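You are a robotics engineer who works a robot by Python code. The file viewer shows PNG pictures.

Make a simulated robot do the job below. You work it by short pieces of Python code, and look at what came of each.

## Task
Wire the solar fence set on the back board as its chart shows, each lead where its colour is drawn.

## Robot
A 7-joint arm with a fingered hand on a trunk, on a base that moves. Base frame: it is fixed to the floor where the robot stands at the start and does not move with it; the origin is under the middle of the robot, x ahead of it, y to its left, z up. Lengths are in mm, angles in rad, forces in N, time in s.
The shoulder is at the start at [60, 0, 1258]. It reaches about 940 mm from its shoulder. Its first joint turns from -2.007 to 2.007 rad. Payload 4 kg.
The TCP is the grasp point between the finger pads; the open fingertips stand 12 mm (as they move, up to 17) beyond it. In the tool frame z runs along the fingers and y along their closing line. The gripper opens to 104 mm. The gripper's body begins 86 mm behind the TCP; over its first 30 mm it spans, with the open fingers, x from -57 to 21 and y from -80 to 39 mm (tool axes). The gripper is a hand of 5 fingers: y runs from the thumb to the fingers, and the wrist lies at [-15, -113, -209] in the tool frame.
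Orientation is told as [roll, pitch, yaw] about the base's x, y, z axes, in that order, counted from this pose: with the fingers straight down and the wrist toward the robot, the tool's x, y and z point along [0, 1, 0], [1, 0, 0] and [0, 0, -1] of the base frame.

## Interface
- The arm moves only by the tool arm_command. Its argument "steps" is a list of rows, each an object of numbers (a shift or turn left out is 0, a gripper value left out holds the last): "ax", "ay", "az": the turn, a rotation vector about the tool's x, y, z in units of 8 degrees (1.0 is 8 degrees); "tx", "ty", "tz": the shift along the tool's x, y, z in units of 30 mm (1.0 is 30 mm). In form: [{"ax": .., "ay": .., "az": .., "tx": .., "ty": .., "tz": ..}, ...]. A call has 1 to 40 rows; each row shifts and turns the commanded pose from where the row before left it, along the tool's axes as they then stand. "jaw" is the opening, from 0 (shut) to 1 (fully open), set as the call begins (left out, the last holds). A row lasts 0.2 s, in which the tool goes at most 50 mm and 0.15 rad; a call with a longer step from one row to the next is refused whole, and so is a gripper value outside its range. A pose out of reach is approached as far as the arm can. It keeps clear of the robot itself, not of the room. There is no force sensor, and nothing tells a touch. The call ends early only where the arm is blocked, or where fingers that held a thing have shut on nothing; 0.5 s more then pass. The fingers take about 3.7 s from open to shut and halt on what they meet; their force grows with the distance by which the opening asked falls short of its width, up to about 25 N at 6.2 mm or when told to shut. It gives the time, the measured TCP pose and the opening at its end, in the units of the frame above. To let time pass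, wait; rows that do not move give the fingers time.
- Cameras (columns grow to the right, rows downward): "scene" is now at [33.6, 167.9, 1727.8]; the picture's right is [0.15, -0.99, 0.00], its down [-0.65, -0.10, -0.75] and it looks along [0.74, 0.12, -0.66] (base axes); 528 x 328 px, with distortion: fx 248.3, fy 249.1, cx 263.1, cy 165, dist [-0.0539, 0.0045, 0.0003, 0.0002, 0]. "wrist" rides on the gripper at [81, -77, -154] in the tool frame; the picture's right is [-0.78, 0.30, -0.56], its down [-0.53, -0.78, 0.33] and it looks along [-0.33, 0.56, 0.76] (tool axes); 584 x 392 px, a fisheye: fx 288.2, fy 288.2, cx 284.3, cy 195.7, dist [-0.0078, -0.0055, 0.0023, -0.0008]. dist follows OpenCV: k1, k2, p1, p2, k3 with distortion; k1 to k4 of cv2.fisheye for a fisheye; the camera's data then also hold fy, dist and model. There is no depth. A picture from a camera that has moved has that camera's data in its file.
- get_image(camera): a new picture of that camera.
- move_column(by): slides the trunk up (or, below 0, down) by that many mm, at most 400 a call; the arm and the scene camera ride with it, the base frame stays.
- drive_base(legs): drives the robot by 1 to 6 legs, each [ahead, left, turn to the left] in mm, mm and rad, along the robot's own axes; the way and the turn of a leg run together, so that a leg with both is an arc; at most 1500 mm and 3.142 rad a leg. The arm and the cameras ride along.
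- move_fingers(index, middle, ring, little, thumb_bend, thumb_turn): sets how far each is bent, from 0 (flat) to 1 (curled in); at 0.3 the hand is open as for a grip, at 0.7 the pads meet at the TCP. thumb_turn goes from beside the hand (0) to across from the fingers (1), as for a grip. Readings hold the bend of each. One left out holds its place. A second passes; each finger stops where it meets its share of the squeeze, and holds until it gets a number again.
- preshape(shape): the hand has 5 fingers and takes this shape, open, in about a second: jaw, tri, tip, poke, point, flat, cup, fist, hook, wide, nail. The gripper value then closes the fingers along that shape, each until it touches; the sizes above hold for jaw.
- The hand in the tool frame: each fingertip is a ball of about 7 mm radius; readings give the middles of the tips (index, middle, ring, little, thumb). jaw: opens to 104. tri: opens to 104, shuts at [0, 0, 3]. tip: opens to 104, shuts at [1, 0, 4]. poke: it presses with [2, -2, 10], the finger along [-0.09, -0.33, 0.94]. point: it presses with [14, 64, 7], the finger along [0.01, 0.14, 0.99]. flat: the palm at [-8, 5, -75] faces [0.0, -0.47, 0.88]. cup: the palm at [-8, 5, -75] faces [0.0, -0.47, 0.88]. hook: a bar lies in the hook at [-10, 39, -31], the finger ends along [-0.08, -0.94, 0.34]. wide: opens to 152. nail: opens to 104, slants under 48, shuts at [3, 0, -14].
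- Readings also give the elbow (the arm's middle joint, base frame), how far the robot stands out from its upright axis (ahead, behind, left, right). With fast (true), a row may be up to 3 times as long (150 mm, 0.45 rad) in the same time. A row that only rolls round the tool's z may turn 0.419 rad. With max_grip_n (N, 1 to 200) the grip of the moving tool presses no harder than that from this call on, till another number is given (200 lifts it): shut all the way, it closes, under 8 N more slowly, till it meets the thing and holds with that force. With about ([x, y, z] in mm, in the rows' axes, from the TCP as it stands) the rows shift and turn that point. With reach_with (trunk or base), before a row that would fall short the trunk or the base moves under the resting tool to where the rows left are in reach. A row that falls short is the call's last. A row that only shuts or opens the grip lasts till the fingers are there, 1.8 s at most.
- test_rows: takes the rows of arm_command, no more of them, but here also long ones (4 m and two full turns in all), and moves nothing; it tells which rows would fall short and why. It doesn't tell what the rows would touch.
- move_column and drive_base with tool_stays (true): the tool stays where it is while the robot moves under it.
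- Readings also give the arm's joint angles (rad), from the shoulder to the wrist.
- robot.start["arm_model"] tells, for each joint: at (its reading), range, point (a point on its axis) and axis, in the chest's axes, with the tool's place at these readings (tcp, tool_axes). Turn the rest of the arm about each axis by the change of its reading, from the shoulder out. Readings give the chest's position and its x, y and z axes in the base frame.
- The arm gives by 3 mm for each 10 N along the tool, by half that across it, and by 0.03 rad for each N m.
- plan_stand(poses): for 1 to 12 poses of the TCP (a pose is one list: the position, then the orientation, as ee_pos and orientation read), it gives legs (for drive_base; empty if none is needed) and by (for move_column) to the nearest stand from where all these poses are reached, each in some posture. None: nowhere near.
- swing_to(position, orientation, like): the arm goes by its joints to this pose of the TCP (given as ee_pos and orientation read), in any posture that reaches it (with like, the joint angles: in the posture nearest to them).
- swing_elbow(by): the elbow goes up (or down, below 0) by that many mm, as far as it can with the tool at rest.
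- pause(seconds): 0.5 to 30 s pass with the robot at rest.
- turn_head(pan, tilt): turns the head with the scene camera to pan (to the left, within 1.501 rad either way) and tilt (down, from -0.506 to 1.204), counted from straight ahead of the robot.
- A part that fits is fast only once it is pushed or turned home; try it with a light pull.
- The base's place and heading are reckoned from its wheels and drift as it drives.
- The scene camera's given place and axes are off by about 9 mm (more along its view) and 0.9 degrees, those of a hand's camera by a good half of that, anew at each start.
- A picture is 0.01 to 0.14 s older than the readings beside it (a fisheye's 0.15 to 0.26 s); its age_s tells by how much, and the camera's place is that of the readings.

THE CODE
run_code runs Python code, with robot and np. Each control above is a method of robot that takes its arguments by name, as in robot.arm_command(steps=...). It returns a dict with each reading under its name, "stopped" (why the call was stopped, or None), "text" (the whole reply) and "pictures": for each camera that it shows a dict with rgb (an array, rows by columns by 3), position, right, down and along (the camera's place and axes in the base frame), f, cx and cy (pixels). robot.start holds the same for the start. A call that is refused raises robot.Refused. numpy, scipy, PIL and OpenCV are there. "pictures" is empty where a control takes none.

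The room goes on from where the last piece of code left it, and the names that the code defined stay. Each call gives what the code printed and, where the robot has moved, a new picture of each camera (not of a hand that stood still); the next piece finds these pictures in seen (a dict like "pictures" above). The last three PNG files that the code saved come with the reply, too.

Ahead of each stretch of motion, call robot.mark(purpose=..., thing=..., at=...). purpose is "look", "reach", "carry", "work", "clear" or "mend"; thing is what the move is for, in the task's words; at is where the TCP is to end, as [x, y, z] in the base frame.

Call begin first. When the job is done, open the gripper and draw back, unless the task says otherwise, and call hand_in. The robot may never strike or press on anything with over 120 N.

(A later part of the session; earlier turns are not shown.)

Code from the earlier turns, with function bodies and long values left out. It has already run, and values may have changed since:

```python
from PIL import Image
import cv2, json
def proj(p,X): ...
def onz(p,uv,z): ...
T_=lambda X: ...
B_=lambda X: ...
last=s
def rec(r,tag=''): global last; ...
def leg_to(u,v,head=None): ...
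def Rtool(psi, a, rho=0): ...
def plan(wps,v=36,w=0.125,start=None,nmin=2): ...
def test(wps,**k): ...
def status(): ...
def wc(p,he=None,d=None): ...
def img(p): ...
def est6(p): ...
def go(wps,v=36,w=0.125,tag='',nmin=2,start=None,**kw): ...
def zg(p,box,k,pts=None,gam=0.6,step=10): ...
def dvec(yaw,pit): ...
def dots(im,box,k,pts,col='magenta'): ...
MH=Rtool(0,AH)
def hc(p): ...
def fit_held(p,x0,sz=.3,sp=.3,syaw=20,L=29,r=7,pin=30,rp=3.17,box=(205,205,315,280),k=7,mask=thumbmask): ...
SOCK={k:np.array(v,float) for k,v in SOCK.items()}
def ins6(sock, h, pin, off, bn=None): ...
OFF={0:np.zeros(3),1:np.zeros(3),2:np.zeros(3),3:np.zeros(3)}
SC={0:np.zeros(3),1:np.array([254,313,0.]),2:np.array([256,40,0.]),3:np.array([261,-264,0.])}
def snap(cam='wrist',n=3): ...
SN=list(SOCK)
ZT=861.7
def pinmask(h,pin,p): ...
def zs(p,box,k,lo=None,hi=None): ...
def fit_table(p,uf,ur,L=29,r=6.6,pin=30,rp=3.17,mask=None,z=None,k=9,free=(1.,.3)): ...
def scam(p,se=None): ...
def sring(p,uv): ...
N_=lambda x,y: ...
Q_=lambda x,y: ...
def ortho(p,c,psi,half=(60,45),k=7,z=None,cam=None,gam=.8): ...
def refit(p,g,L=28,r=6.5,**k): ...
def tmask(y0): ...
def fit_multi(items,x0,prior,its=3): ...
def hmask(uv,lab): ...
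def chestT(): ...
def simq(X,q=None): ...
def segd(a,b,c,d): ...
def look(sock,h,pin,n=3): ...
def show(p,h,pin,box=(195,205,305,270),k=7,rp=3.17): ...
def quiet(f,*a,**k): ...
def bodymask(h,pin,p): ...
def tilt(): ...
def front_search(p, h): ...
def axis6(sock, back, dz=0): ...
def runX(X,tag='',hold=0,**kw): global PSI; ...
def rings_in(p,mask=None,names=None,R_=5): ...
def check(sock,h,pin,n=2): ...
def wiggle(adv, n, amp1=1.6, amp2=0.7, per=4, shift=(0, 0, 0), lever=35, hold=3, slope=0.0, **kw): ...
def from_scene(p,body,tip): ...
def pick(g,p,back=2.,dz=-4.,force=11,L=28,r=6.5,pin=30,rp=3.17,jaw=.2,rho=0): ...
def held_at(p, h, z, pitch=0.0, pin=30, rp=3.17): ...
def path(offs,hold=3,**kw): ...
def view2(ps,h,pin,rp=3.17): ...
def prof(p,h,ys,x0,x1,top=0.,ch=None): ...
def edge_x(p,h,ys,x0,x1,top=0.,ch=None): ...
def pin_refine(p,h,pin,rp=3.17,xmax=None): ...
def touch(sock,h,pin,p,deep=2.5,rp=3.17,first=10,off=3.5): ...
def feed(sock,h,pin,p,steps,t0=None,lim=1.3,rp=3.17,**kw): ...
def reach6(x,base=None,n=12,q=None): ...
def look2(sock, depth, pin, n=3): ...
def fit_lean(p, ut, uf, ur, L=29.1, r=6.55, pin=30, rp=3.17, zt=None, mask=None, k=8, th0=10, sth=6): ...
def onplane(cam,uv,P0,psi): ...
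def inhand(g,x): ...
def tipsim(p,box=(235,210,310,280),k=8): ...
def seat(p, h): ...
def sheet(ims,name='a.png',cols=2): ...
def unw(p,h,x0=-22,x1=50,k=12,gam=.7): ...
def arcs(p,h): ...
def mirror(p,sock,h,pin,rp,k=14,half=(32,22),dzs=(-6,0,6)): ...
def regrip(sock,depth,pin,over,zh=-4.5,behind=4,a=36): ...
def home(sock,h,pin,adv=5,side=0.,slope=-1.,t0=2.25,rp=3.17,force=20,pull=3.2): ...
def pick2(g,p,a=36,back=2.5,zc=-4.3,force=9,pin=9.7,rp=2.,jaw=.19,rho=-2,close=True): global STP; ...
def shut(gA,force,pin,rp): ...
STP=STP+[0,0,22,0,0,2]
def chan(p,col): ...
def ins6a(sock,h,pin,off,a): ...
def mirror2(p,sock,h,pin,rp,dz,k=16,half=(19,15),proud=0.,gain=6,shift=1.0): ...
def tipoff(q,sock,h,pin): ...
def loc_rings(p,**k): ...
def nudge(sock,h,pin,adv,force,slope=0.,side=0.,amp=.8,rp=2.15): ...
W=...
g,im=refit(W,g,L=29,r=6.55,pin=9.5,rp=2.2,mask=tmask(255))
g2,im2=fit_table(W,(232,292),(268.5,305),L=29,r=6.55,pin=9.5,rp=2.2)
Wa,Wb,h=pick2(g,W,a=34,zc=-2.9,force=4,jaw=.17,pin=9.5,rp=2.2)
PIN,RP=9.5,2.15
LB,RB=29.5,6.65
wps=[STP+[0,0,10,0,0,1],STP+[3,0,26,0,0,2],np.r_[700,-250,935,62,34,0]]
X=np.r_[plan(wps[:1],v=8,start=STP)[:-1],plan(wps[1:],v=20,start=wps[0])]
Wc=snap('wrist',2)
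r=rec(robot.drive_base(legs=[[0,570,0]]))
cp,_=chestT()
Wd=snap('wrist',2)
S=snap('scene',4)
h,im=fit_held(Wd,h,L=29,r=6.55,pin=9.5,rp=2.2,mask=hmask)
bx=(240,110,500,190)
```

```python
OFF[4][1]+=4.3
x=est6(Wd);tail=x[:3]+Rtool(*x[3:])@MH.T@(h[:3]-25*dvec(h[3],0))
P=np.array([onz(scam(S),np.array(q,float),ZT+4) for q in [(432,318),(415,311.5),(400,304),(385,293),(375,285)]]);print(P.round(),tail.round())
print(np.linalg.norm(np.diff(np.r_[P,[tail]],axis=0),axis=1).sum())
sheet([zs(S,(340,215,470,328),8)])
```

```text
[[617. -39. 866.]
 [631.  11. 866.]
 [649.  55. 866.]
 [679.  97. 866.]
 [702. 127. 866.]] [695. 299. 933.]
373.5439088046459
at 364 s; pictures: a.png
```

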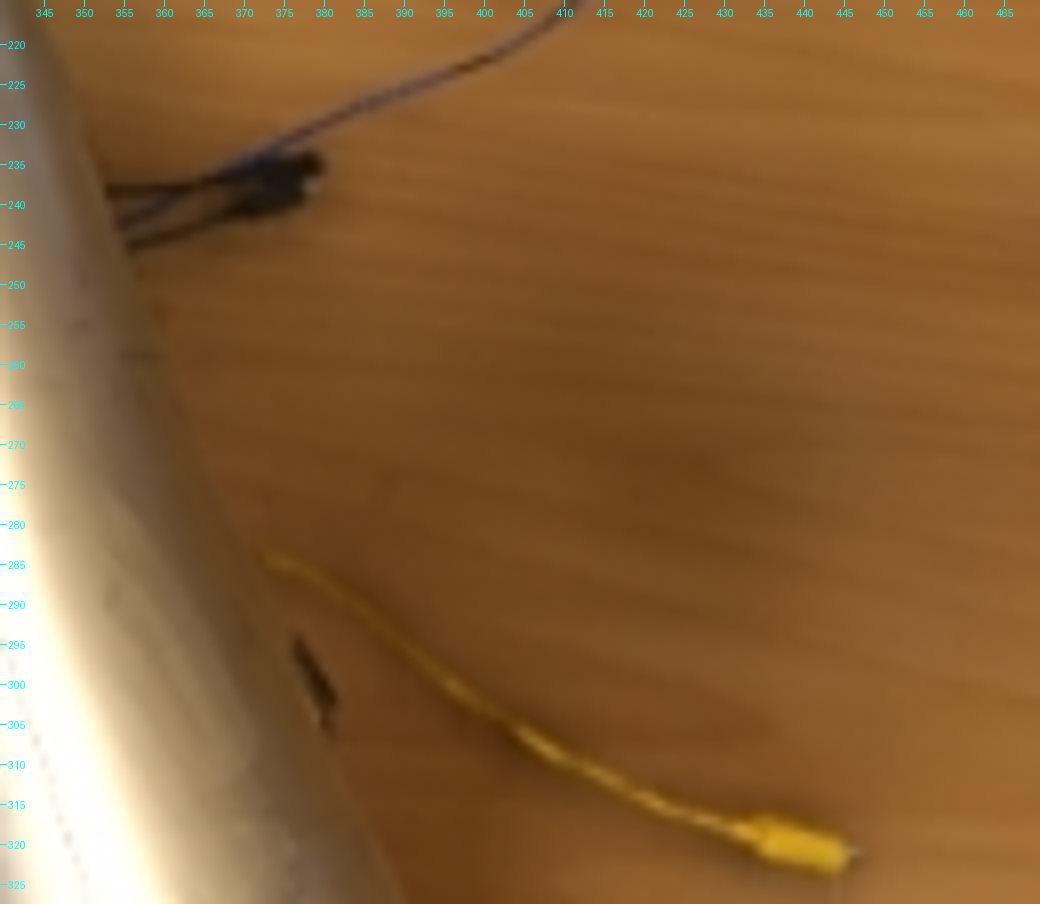

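```python
hY,_=held_at(Wd,h,-9.8,4.,PIN,RP);hY[5]=LB
e=ins6a('panel',hY,PIN,20,35);print(e)
wps=[np.r_[715,385,1150,48,34,0],np.r_[790,460,1255,32,34,0],np.r_[920,480,1264,15,34,0],np.r_[995,450,1260,4,34,0],np.r_[1008,365,1215,0,35,0],np.r_[1014,300,1175,e[3],35,0],e]
t=test(wps,v=26);print(simq(plan(wps)))
if 'would fall short' not in t['text']:
    go(wps,v=26,hold=3)
    p=snap('wrist',8);h1,im=fit_held(p,hY,L=LB,r=RB,pin=PIN,rp=RP,mask=hmask,sz=.05,sp=.05);seat(p,h1)
    rings_in(p,pinmask(h1,PIN,p),['panel','load','rbat'],R_=8);S=snap('scene',3);sheet([im,zs(S,(270,170,380,250),7)])
```

```text
held [ 7.54 -0.68 -9.8   5.47  4.   29.84  6.86] rms 0.15 40 tip [31.63  1.62 -8.11]
[1028.416  291.239 1165.539   -5.865   35.       0.   ]
33 rows: every row is in reach
fingertips at the last pose, as now bent (base frame): [[698.0, 810.0, 1163.0], [655.0, 805.0, 1205.0], [638.0, 798.0, 1201.0], [626.0, 793.0, 1199.0], [686.0, 831.0, 1163.0]]
(array([-0.752,  1.368, -1.456,  1.063,  0.687,  0.966,  1.792]), array([ 323.255,  288.136, 1258.517]), array([ 574.326,  521.669, 1328.659]), array([ 908.508,  417.6  , 1328.493]))
STOPPED stopped in row 20: the held thing left the tool; the commanded pose is now the measured one
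t 369.5 pose [ 878.6  476.7 1262.7   20.7   34.     0.1] gap 0.2 q [-0.489, 0.433, 0.101, 1.574, 2.128, -0.991, -0.63] elbow [ 453.  359. 1573.] chest [ 267.  296. 1257.]
   err [-149.8   185.5    97.16   26.56   -1.02    0.06] tilt 1.39
held [ 7.56 -3.03 -9.8   0.15  4.   29.5   6.65] rms 0.25 7 tip [31.75 -2.97 -8.11]
seat 2.4 sep 11.3 along -4.3 skew -12.9
panel uv [251.29 113.54] v,z,r [ 287.8  1154.74   12.45] rms 0.11 48
load uv [275.56  96.79] v,z,r [ 227.79 1154.95   12.52] rms 0.12 48
rbat uv [296.81  82.76] v,z,r [ 167.31 1155.07   12.73] rms 0.17 48
at 370 s; pictures: scene, wrist, a.png
```

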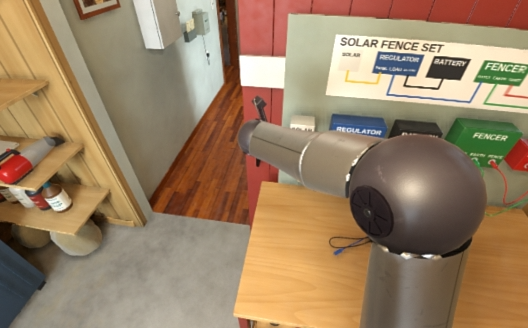

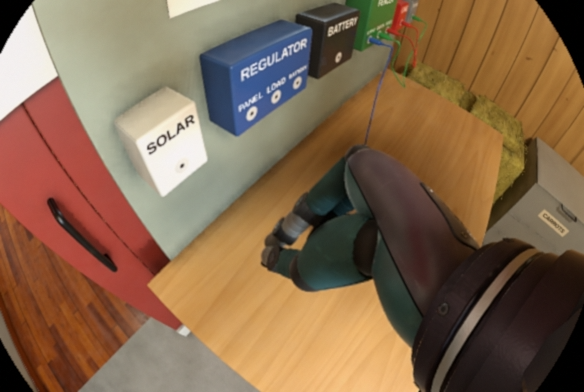

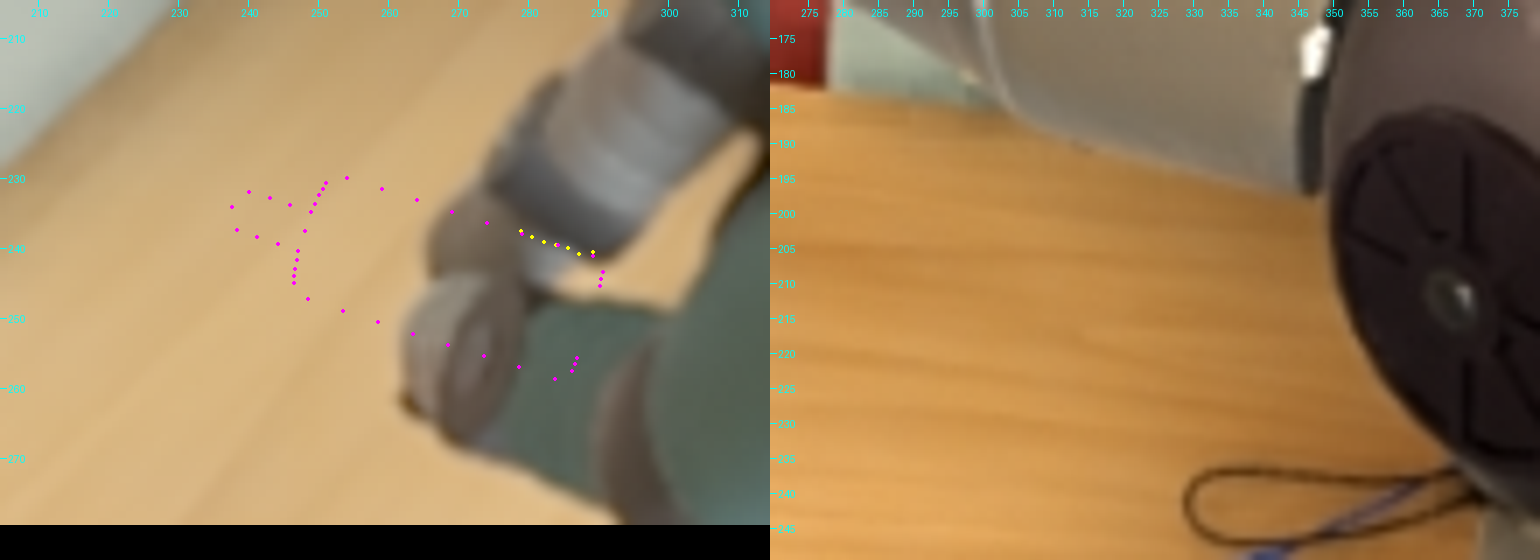

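```python
print({k:v for k,v in last.items() if k not in('pictures',)})
p=snap('wrist',3);S=snap('scene',3);pV=p
sheet([zg(S,(220,170,528,328),5),zg(p,(140,60,584,392),3)],cols=1)
```

```text
{'stopped': 'stopped in row 20: the held thing left the tool; the commanded pose is now the measured one', 'text': "t: 369.5\nee_pos: [464.1, 889.4, 1262.7]\norientation: [0.593, 0.001, -0.623]\nfinger_gap: 0.2\nshape: tip\nbend: [0.69, 0.96, 0.98, 0.99, 0.7, 1.0]\nfingertips: [[2.6, 3.5, 3.1], [-9.7, -4.0, -52.4], [-25.1, -6.0, -60.1], [-35.6, -7.0, -64.8], [-0.4, -7.4, 3.1]]\njoint angles: [-0.489, 0.433, 0.101, 1.574, 2.128, -0.991, -0.63]\nelbow: [174.7, 551.0, 1573.0]\njoints allow a turn about the tool's z of: [4.538, -1.92]\ntrunk travel left (down, up): [-838.0, 152.0]\nrobot x, y, heading: [52.2, 391.5, 0.583]\nstands out: [631.0, 276.0, 310.0, 276.0]\nchest position: [55.4, 394.9, 1257.3]\nchest axes: [[0.8344, 0.5511, -0.0014], [-0.5511, 0.8344, -0.0014], [0.0004, 0.0019, 1.0]]\nhead pan, tilt: [0.155, 0.723]\nstopped in row 20: the held thing left the tool; the commanded pose is now the measured one", 't': 369.5, 'ee_pos': [464.1, 889.4, 1262.7], 'orientation': [0.593, 0.001, -0.623], 'finger_gap': 0.2, 'shape': 'tip', 'bend': [0.69, 0.96, 0.98, 0.99, 0.7, 1.0], 'fingertips': [[2.6, 3.5, 3.1], [-9.7, -4.0, -52.4], [-25.1, -6.0, -60.1], [-35.6, -7.0, -64.8], [-0.4, -7.4, 3.1]], 'joint angles': [-0.489, 0.433, 0.101, 1.574, 2.128, -0.991, -0.63], 'elbow': [174.7, 551.0, 1573.0], "joints allow a turn about the tool's z of": [4.538, -1.92], 'trunk travel left (down, up)': [-838.0, 152.0], 'robot x, y, heading': [52.2, 391.5, 0.583], 'stands out': [631.0, 276.0, 310.0, 276.0], 'chest position': [55.4, 394.9, 1257.3], 'chest axes': [[0.8344, 0.5511, -0.0014], [-0.5511, 0.8344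, -0.0014], [0.0004, 0.0019, 1.0]], 'head pan, tilt': [0.155, 0.723], 'stopped in row 20': 'the held thing left the tool; the commanded pose is now the measured one'}
at 372 s; pictures: a.png
```

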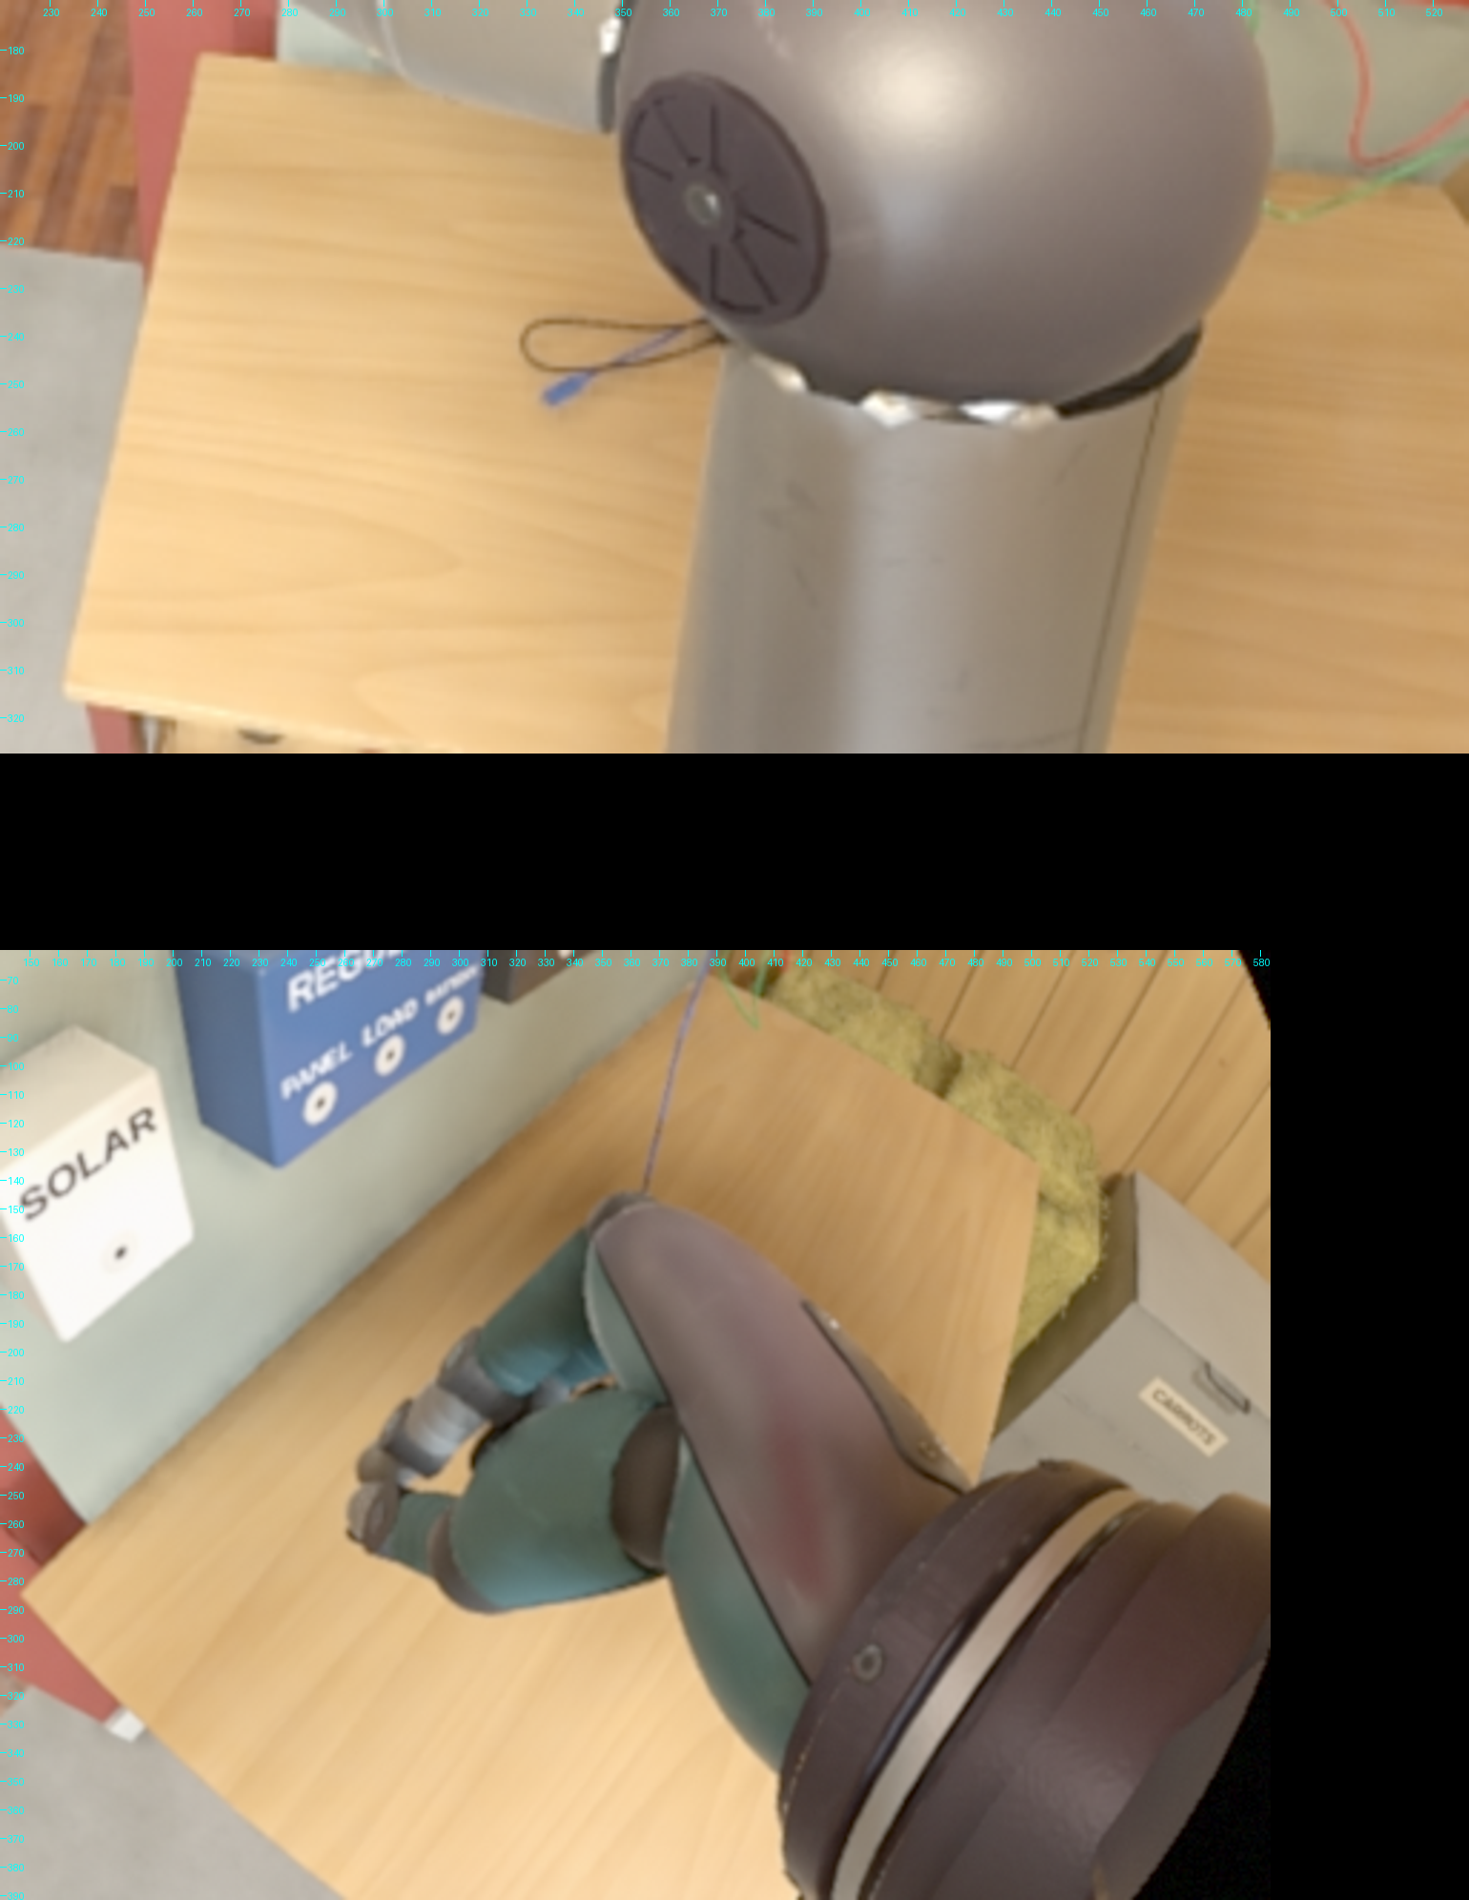

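```python
robot.mark(purpose='mend',thing='yellow lead (slipped out)',at=B_([720,220,1060]).round().tolist())
wps=[np.r_[720,220,1060,75,32,0]]
t=test(wps)
if 'would fall short' not in t['text']:
    go(wps,hold=3,jaw=.2,max_grip_n=20)
    W=snap();S=snap('scene',3);sheet([zg(S,(220,170,528,328),5),zg(W,(0,0,584,392),3)],cols=1)
```

```text
12 rows: every row is in reach
fingertips at the last pose, as now bent (base frame): [[474.0, 593.0, 1058.0], [480.0, 555.0, 1095.0], [482.0, 537.0, 1094.0], [486.0, 524.0, 1094.0], [464.0, 586.0, 1057.0]]
t 376.4 pose [ 720.5  219.8 1060.6   75.    32.1    0.1] gap 21.1 q [1.299, 0.749, 0.846, 2.25, -1.044, -0.202, 0.791] elbow [ 384.   63. 1517.] chest [ 265.  294. 1258.]
   err [ 0.53 -0.22  0.6   0.01  0.09  0.11] tilt 0.86
at 376 s; pictures: scene, wrist, a.png
```

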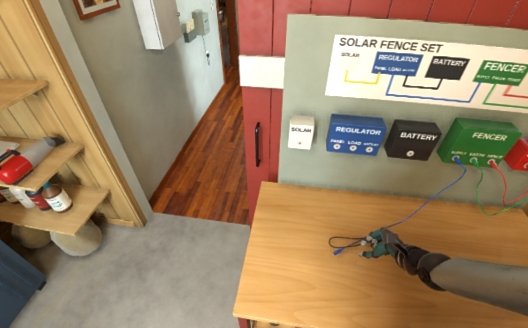

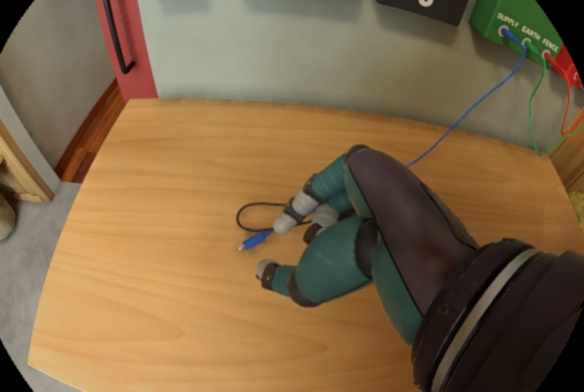

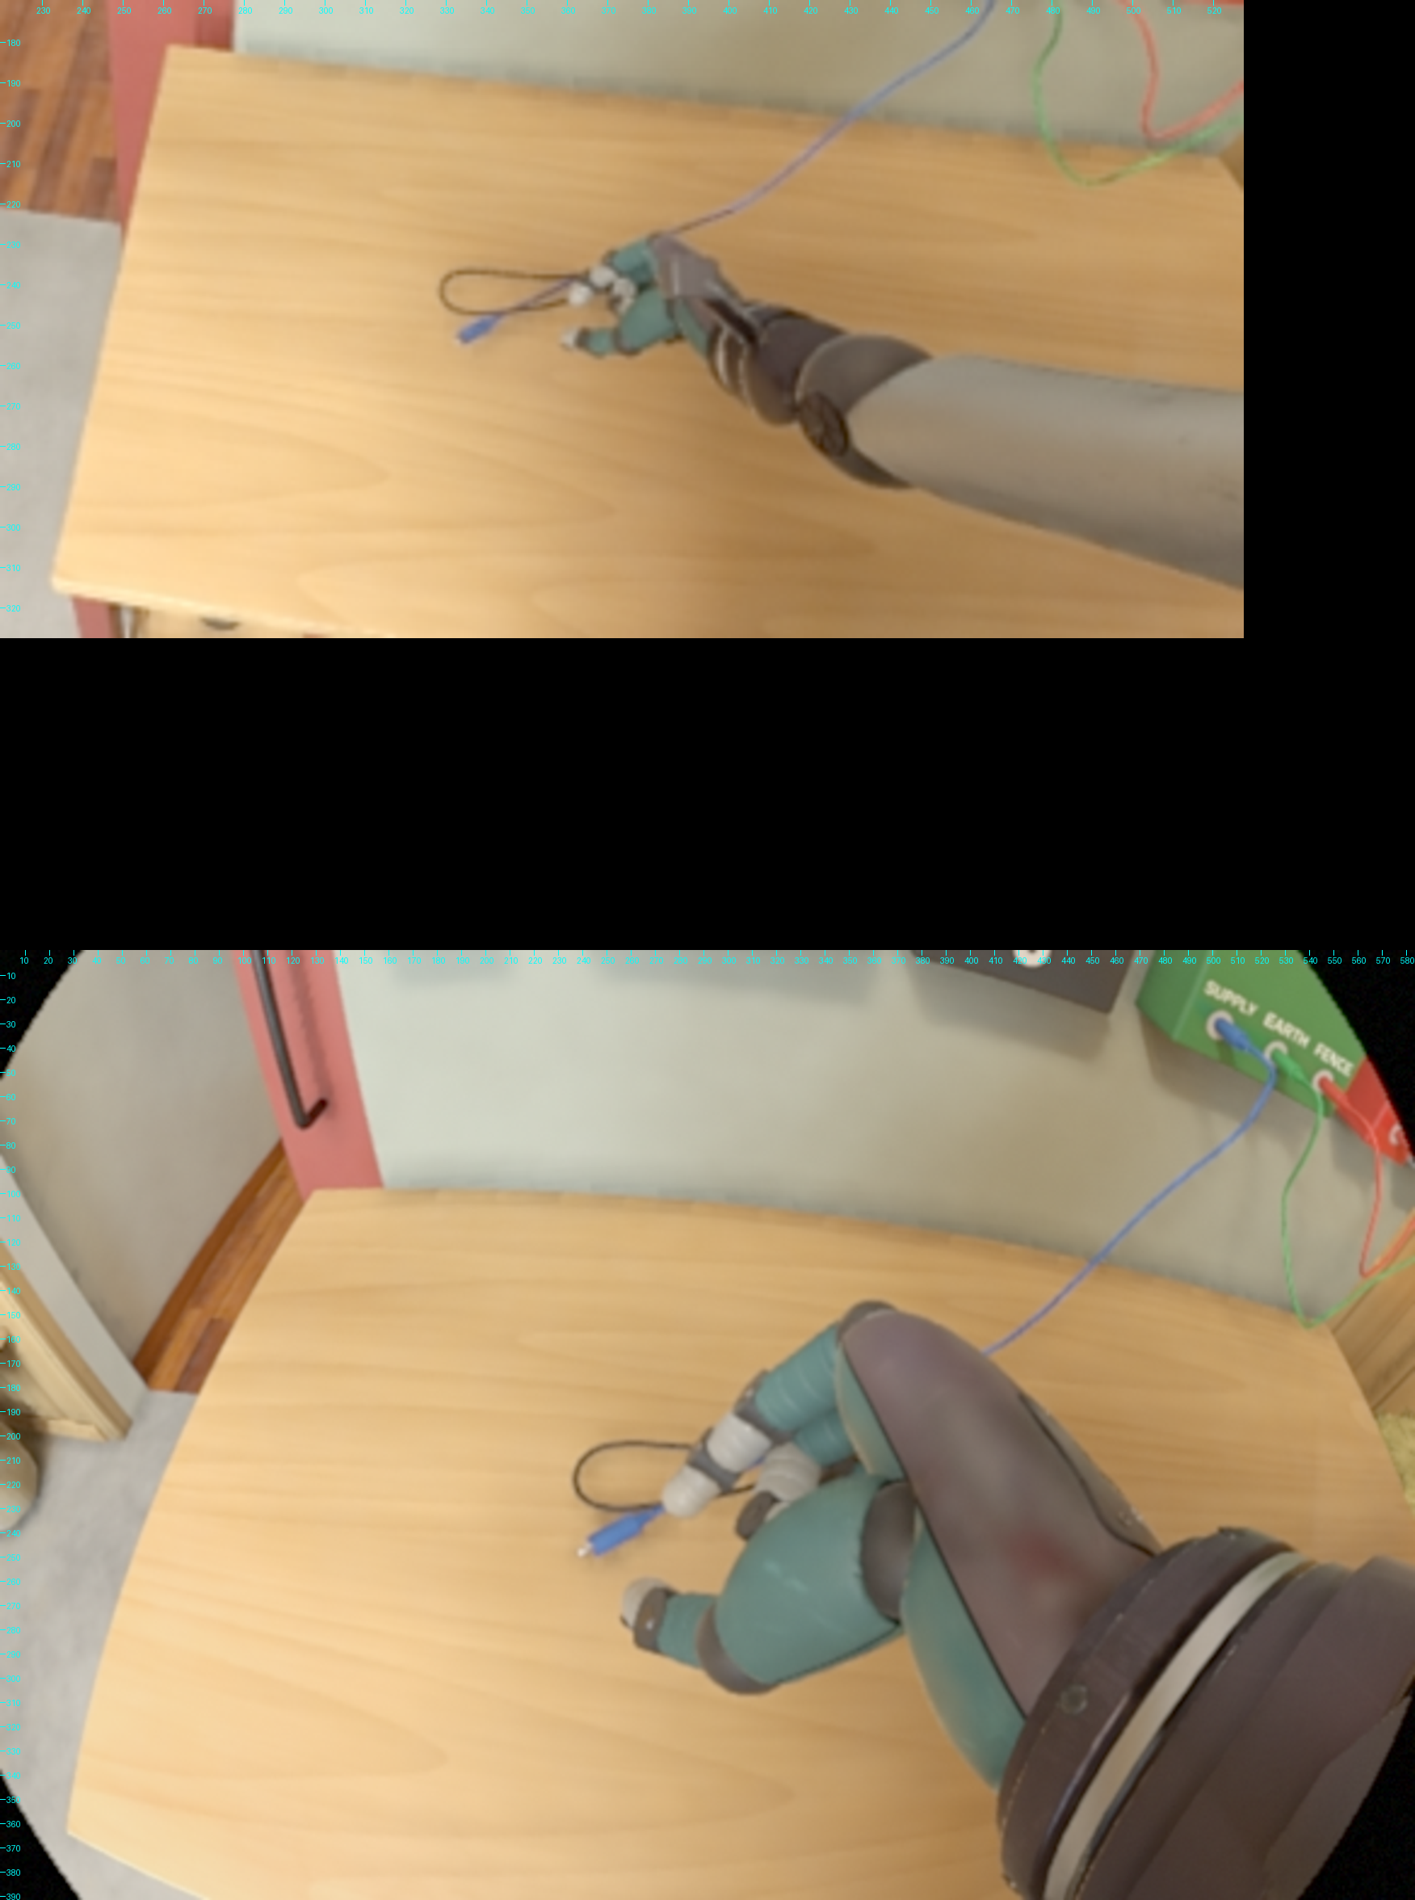

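```python
robot.mark(purpose='look',thing='yellow lead (not on the table)',at=last['ee_pos'])
r=rec(robot.turn_head(pan=0.0,tilt=1.2));S=snap('scene',3);sheet([zg(S,(0,0,528,328),3)])
```

```text
at 378 s; pictures: scene, wrist, a.png
```

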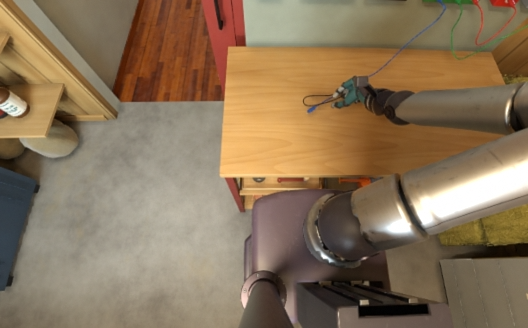

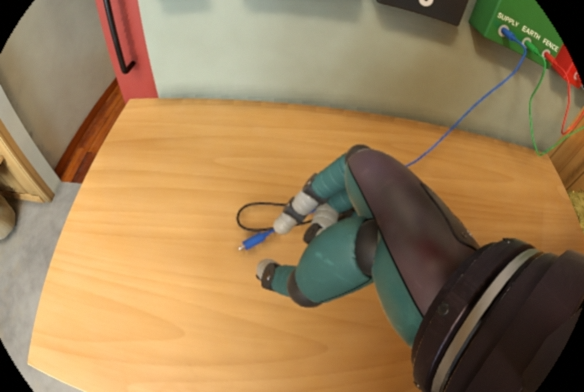

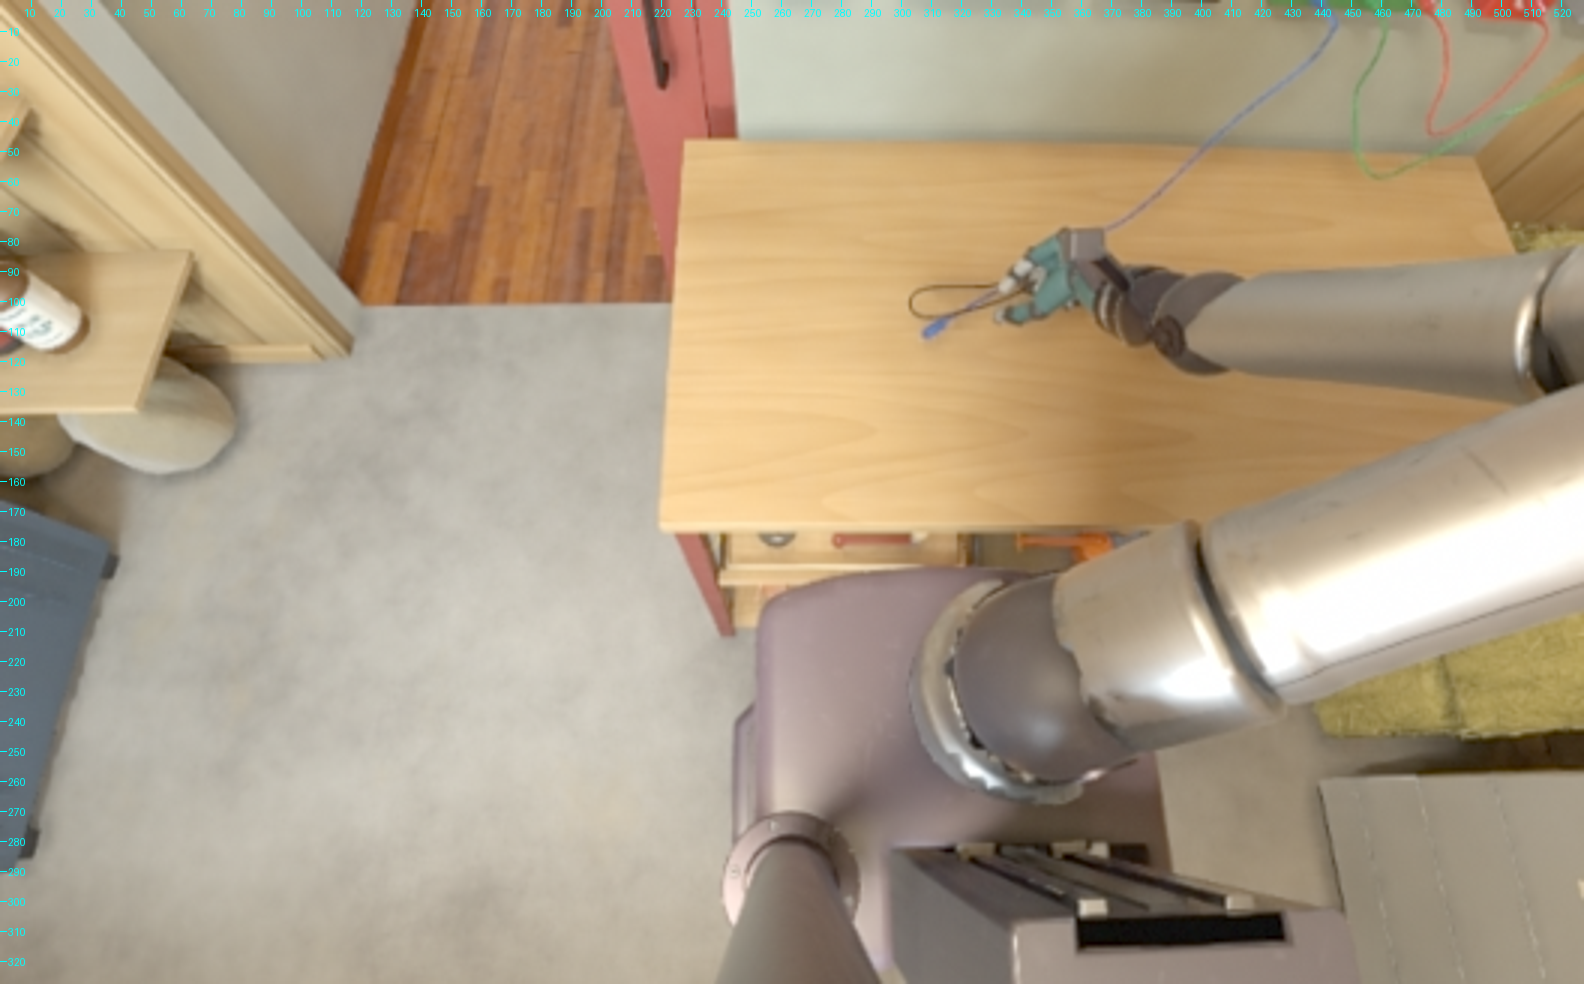

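```python
SD=S
ims=[]
for p_,cam in ((pV,wc(pV)),(W,wc(W)),(SD,scam(SD))):
    us=np.arange(1140,500,-1.5);vs=np.arange(620,-640,-1.5);P=np.stack(np.broadcast_arrays(us[:,None],vs[None,:],ZT),-1)
    uv=proj(cam,P.reshape(-1,3)).reshape(len(us),len(vs),2).astype(np.float32);ims.append(cv2.remap(img(p_),uv[...,0],uv[...,1],cv2.INTER_LINEAR))
A=np.array(ims);sc=A[...,0]-A[...,2];best=np.take_along_axis(A,sc.argmax(0)[None,...,None],0)[0]
sheet([Image.fromarray(a.clip(0,255).astype(np.uint8)) for a in ims+[best]])
```

```text
at 378 s; pictures: a.png
```

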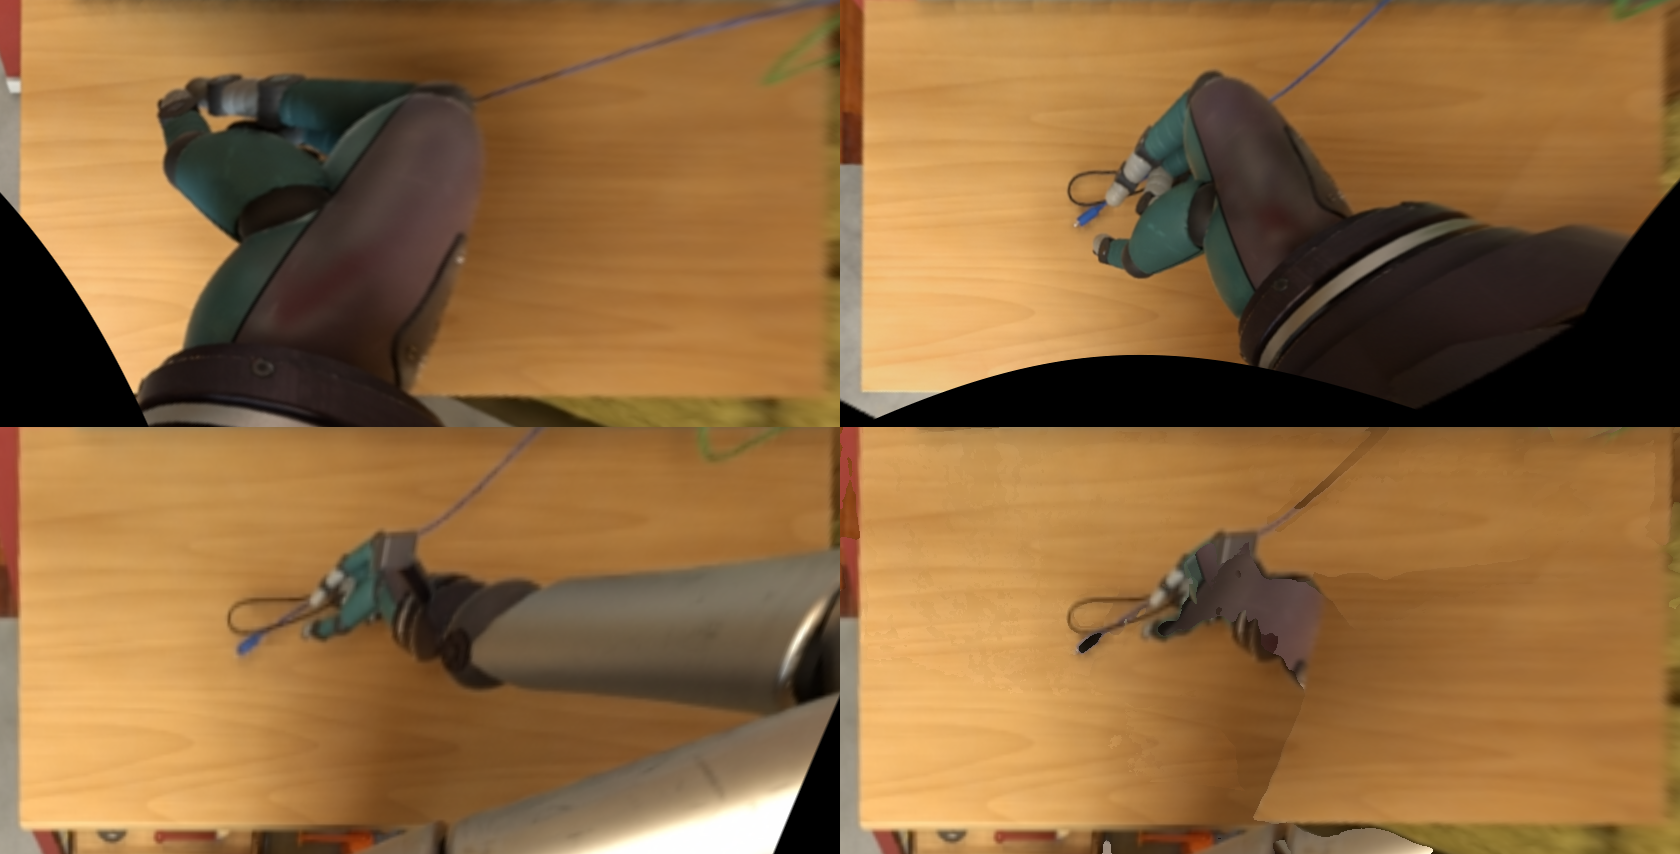

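```python
tg=np.array([455,-20,1000,100,22,33.])
robot.mark(purpose='look',thing='yellow lead (fallen off the table)',at=B_(tg[:3]).round().tolist())
wps=[np.r_[600,50,1030,90,27,16],tg]
t=test(wps);print(simq(plan(wps)))
if 'would fall short' not in t['text']:
    go(wps,hold=3)
    W=snap();sheet([zg(W,(0,0,584,392),3)])
```

```text
13 rows: every row is in reach
fingertips at the last pose, as now bent (base frame): [[394.0, 251.0, 985.0], [416.0, 235.0, 1034.0], [428.0, 221.0, 1037.0], [437.0, 211.0, 1039.0], [372.0, 230.0, 1006.0]]
(array([ 1.955,  1.136,  1.067,  1.823, -0.859,  1.107, -0.486]), array([ 322.227,  287.913, 1257.852]), array([ 202.535,   -6.117, 1405.183]), array([ 481.223, -108.451, 1219.8  ]))
t 381.6 pose [454.  -20.2 997.  100.4  22.4  32.8] gap 21.1 q [1.946, 1.117, 1.031, 1.82, -0.826, 1.084, -0.517] elbow [ 208.    1. 1412.] chest [ 263.  294. 1258.]
   err [-0.99 -0.2  -3.    0.39  0.4  -0.17] tilt -0.01
at 382 s; pictures: scene, wrist, a.png
```

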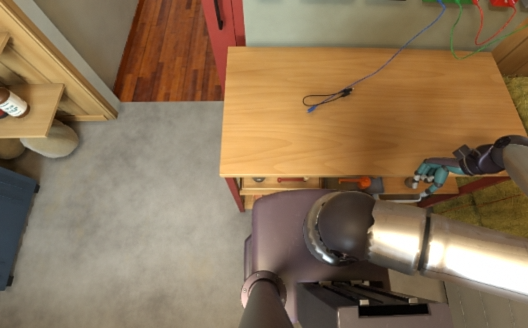

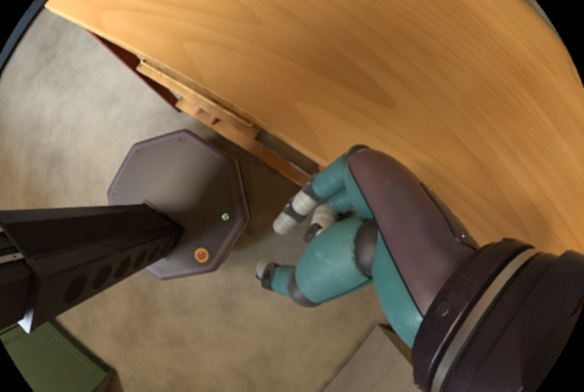

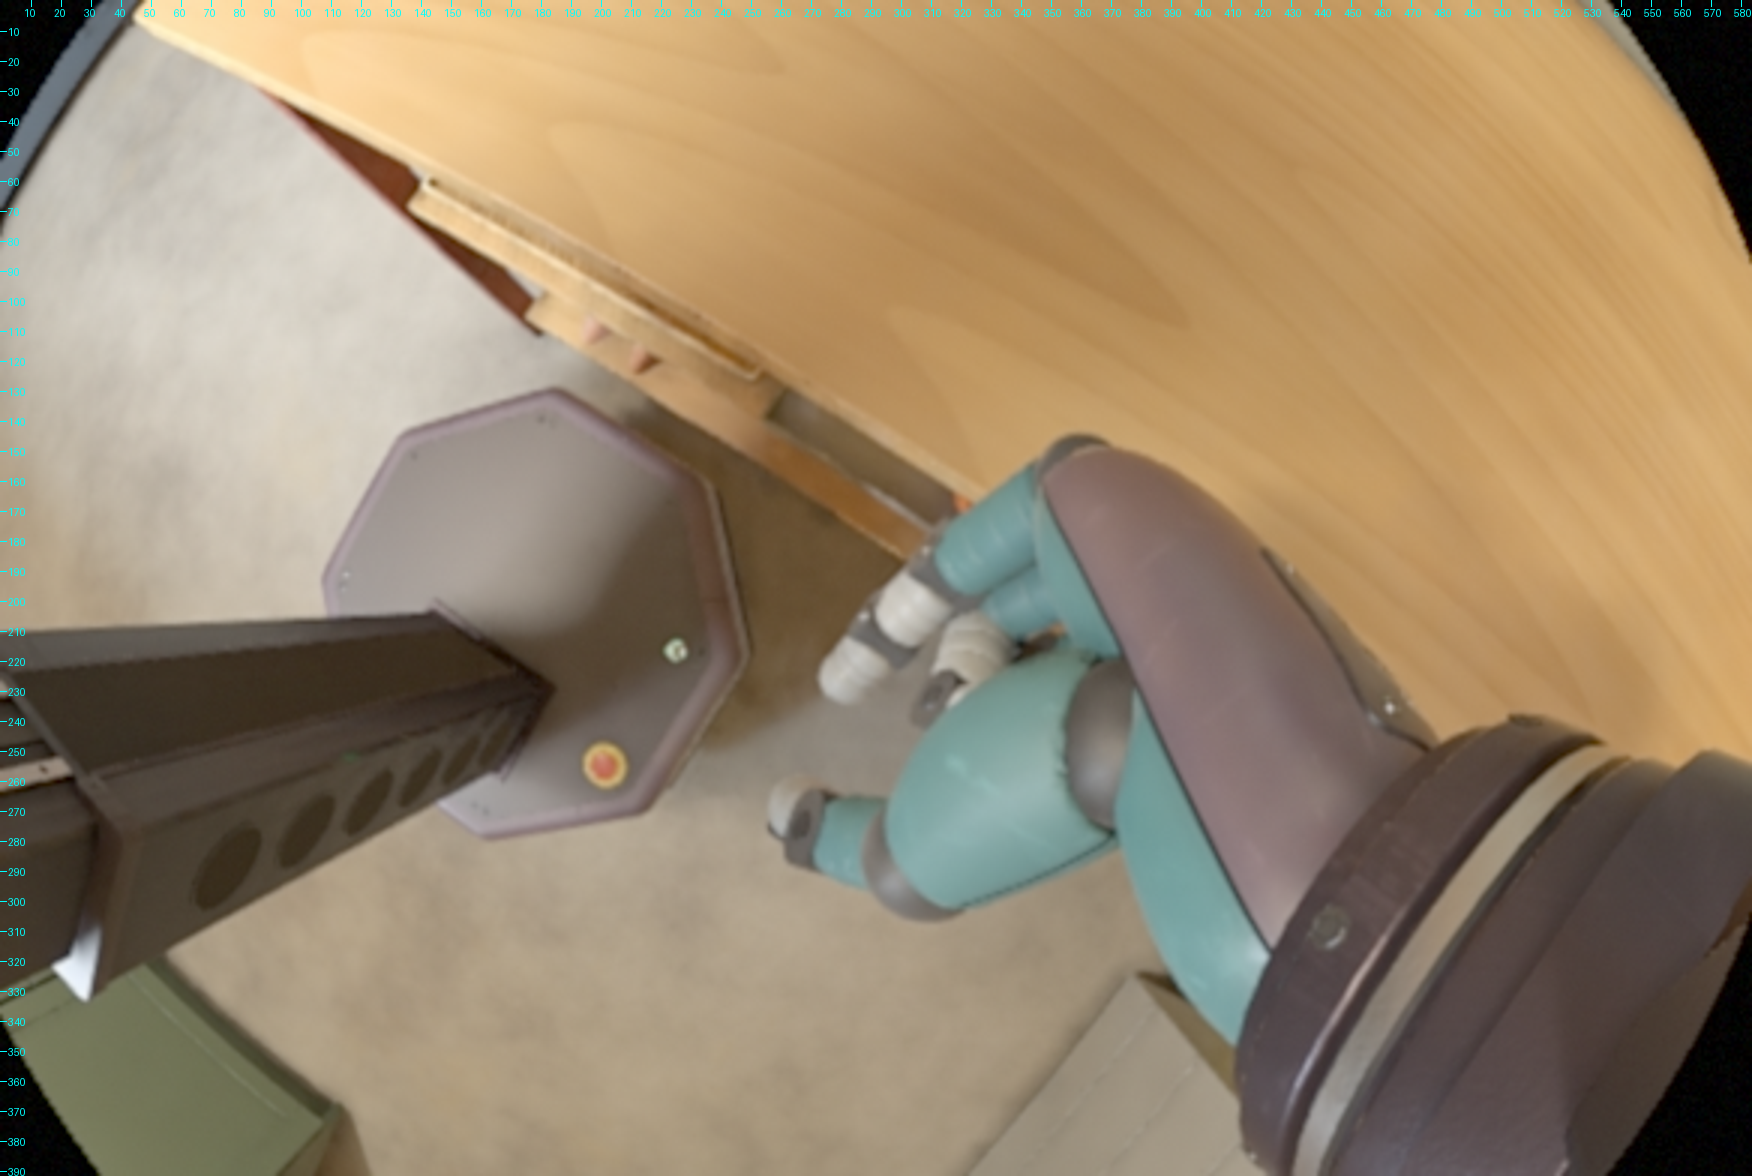

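```python
S=snap('scene',4);WG=W
def yel(p):
    a=img(p);s=(np.minimum(a[...,0],a[...,1]*1.25)-2.0*a[...,2])/(a.sum(2)+40)*3;return s
ims=[]
for p_ in (S,WG,pV):
    a=yel(p_);ims.append(Image.fromarray(((a+.2)*255).clip(0,255).astype(np.uint8)));print(a.max(),np.unravel_index(a.argmax(),a.shape))
print(yel(Wd).max())
sheet(ims,'b.png',cols=3);sheet([zg(S,(200,130,528,328),5)])
```

```text
0.91561943 (np.int64(199), np.int64(503))
0.78936464 (np.int64(247), np.int64(532))
0.9538044 (np.int64(75), np.int64(406))
1.235471
at 382 s; pictures: b.png, a.png
```

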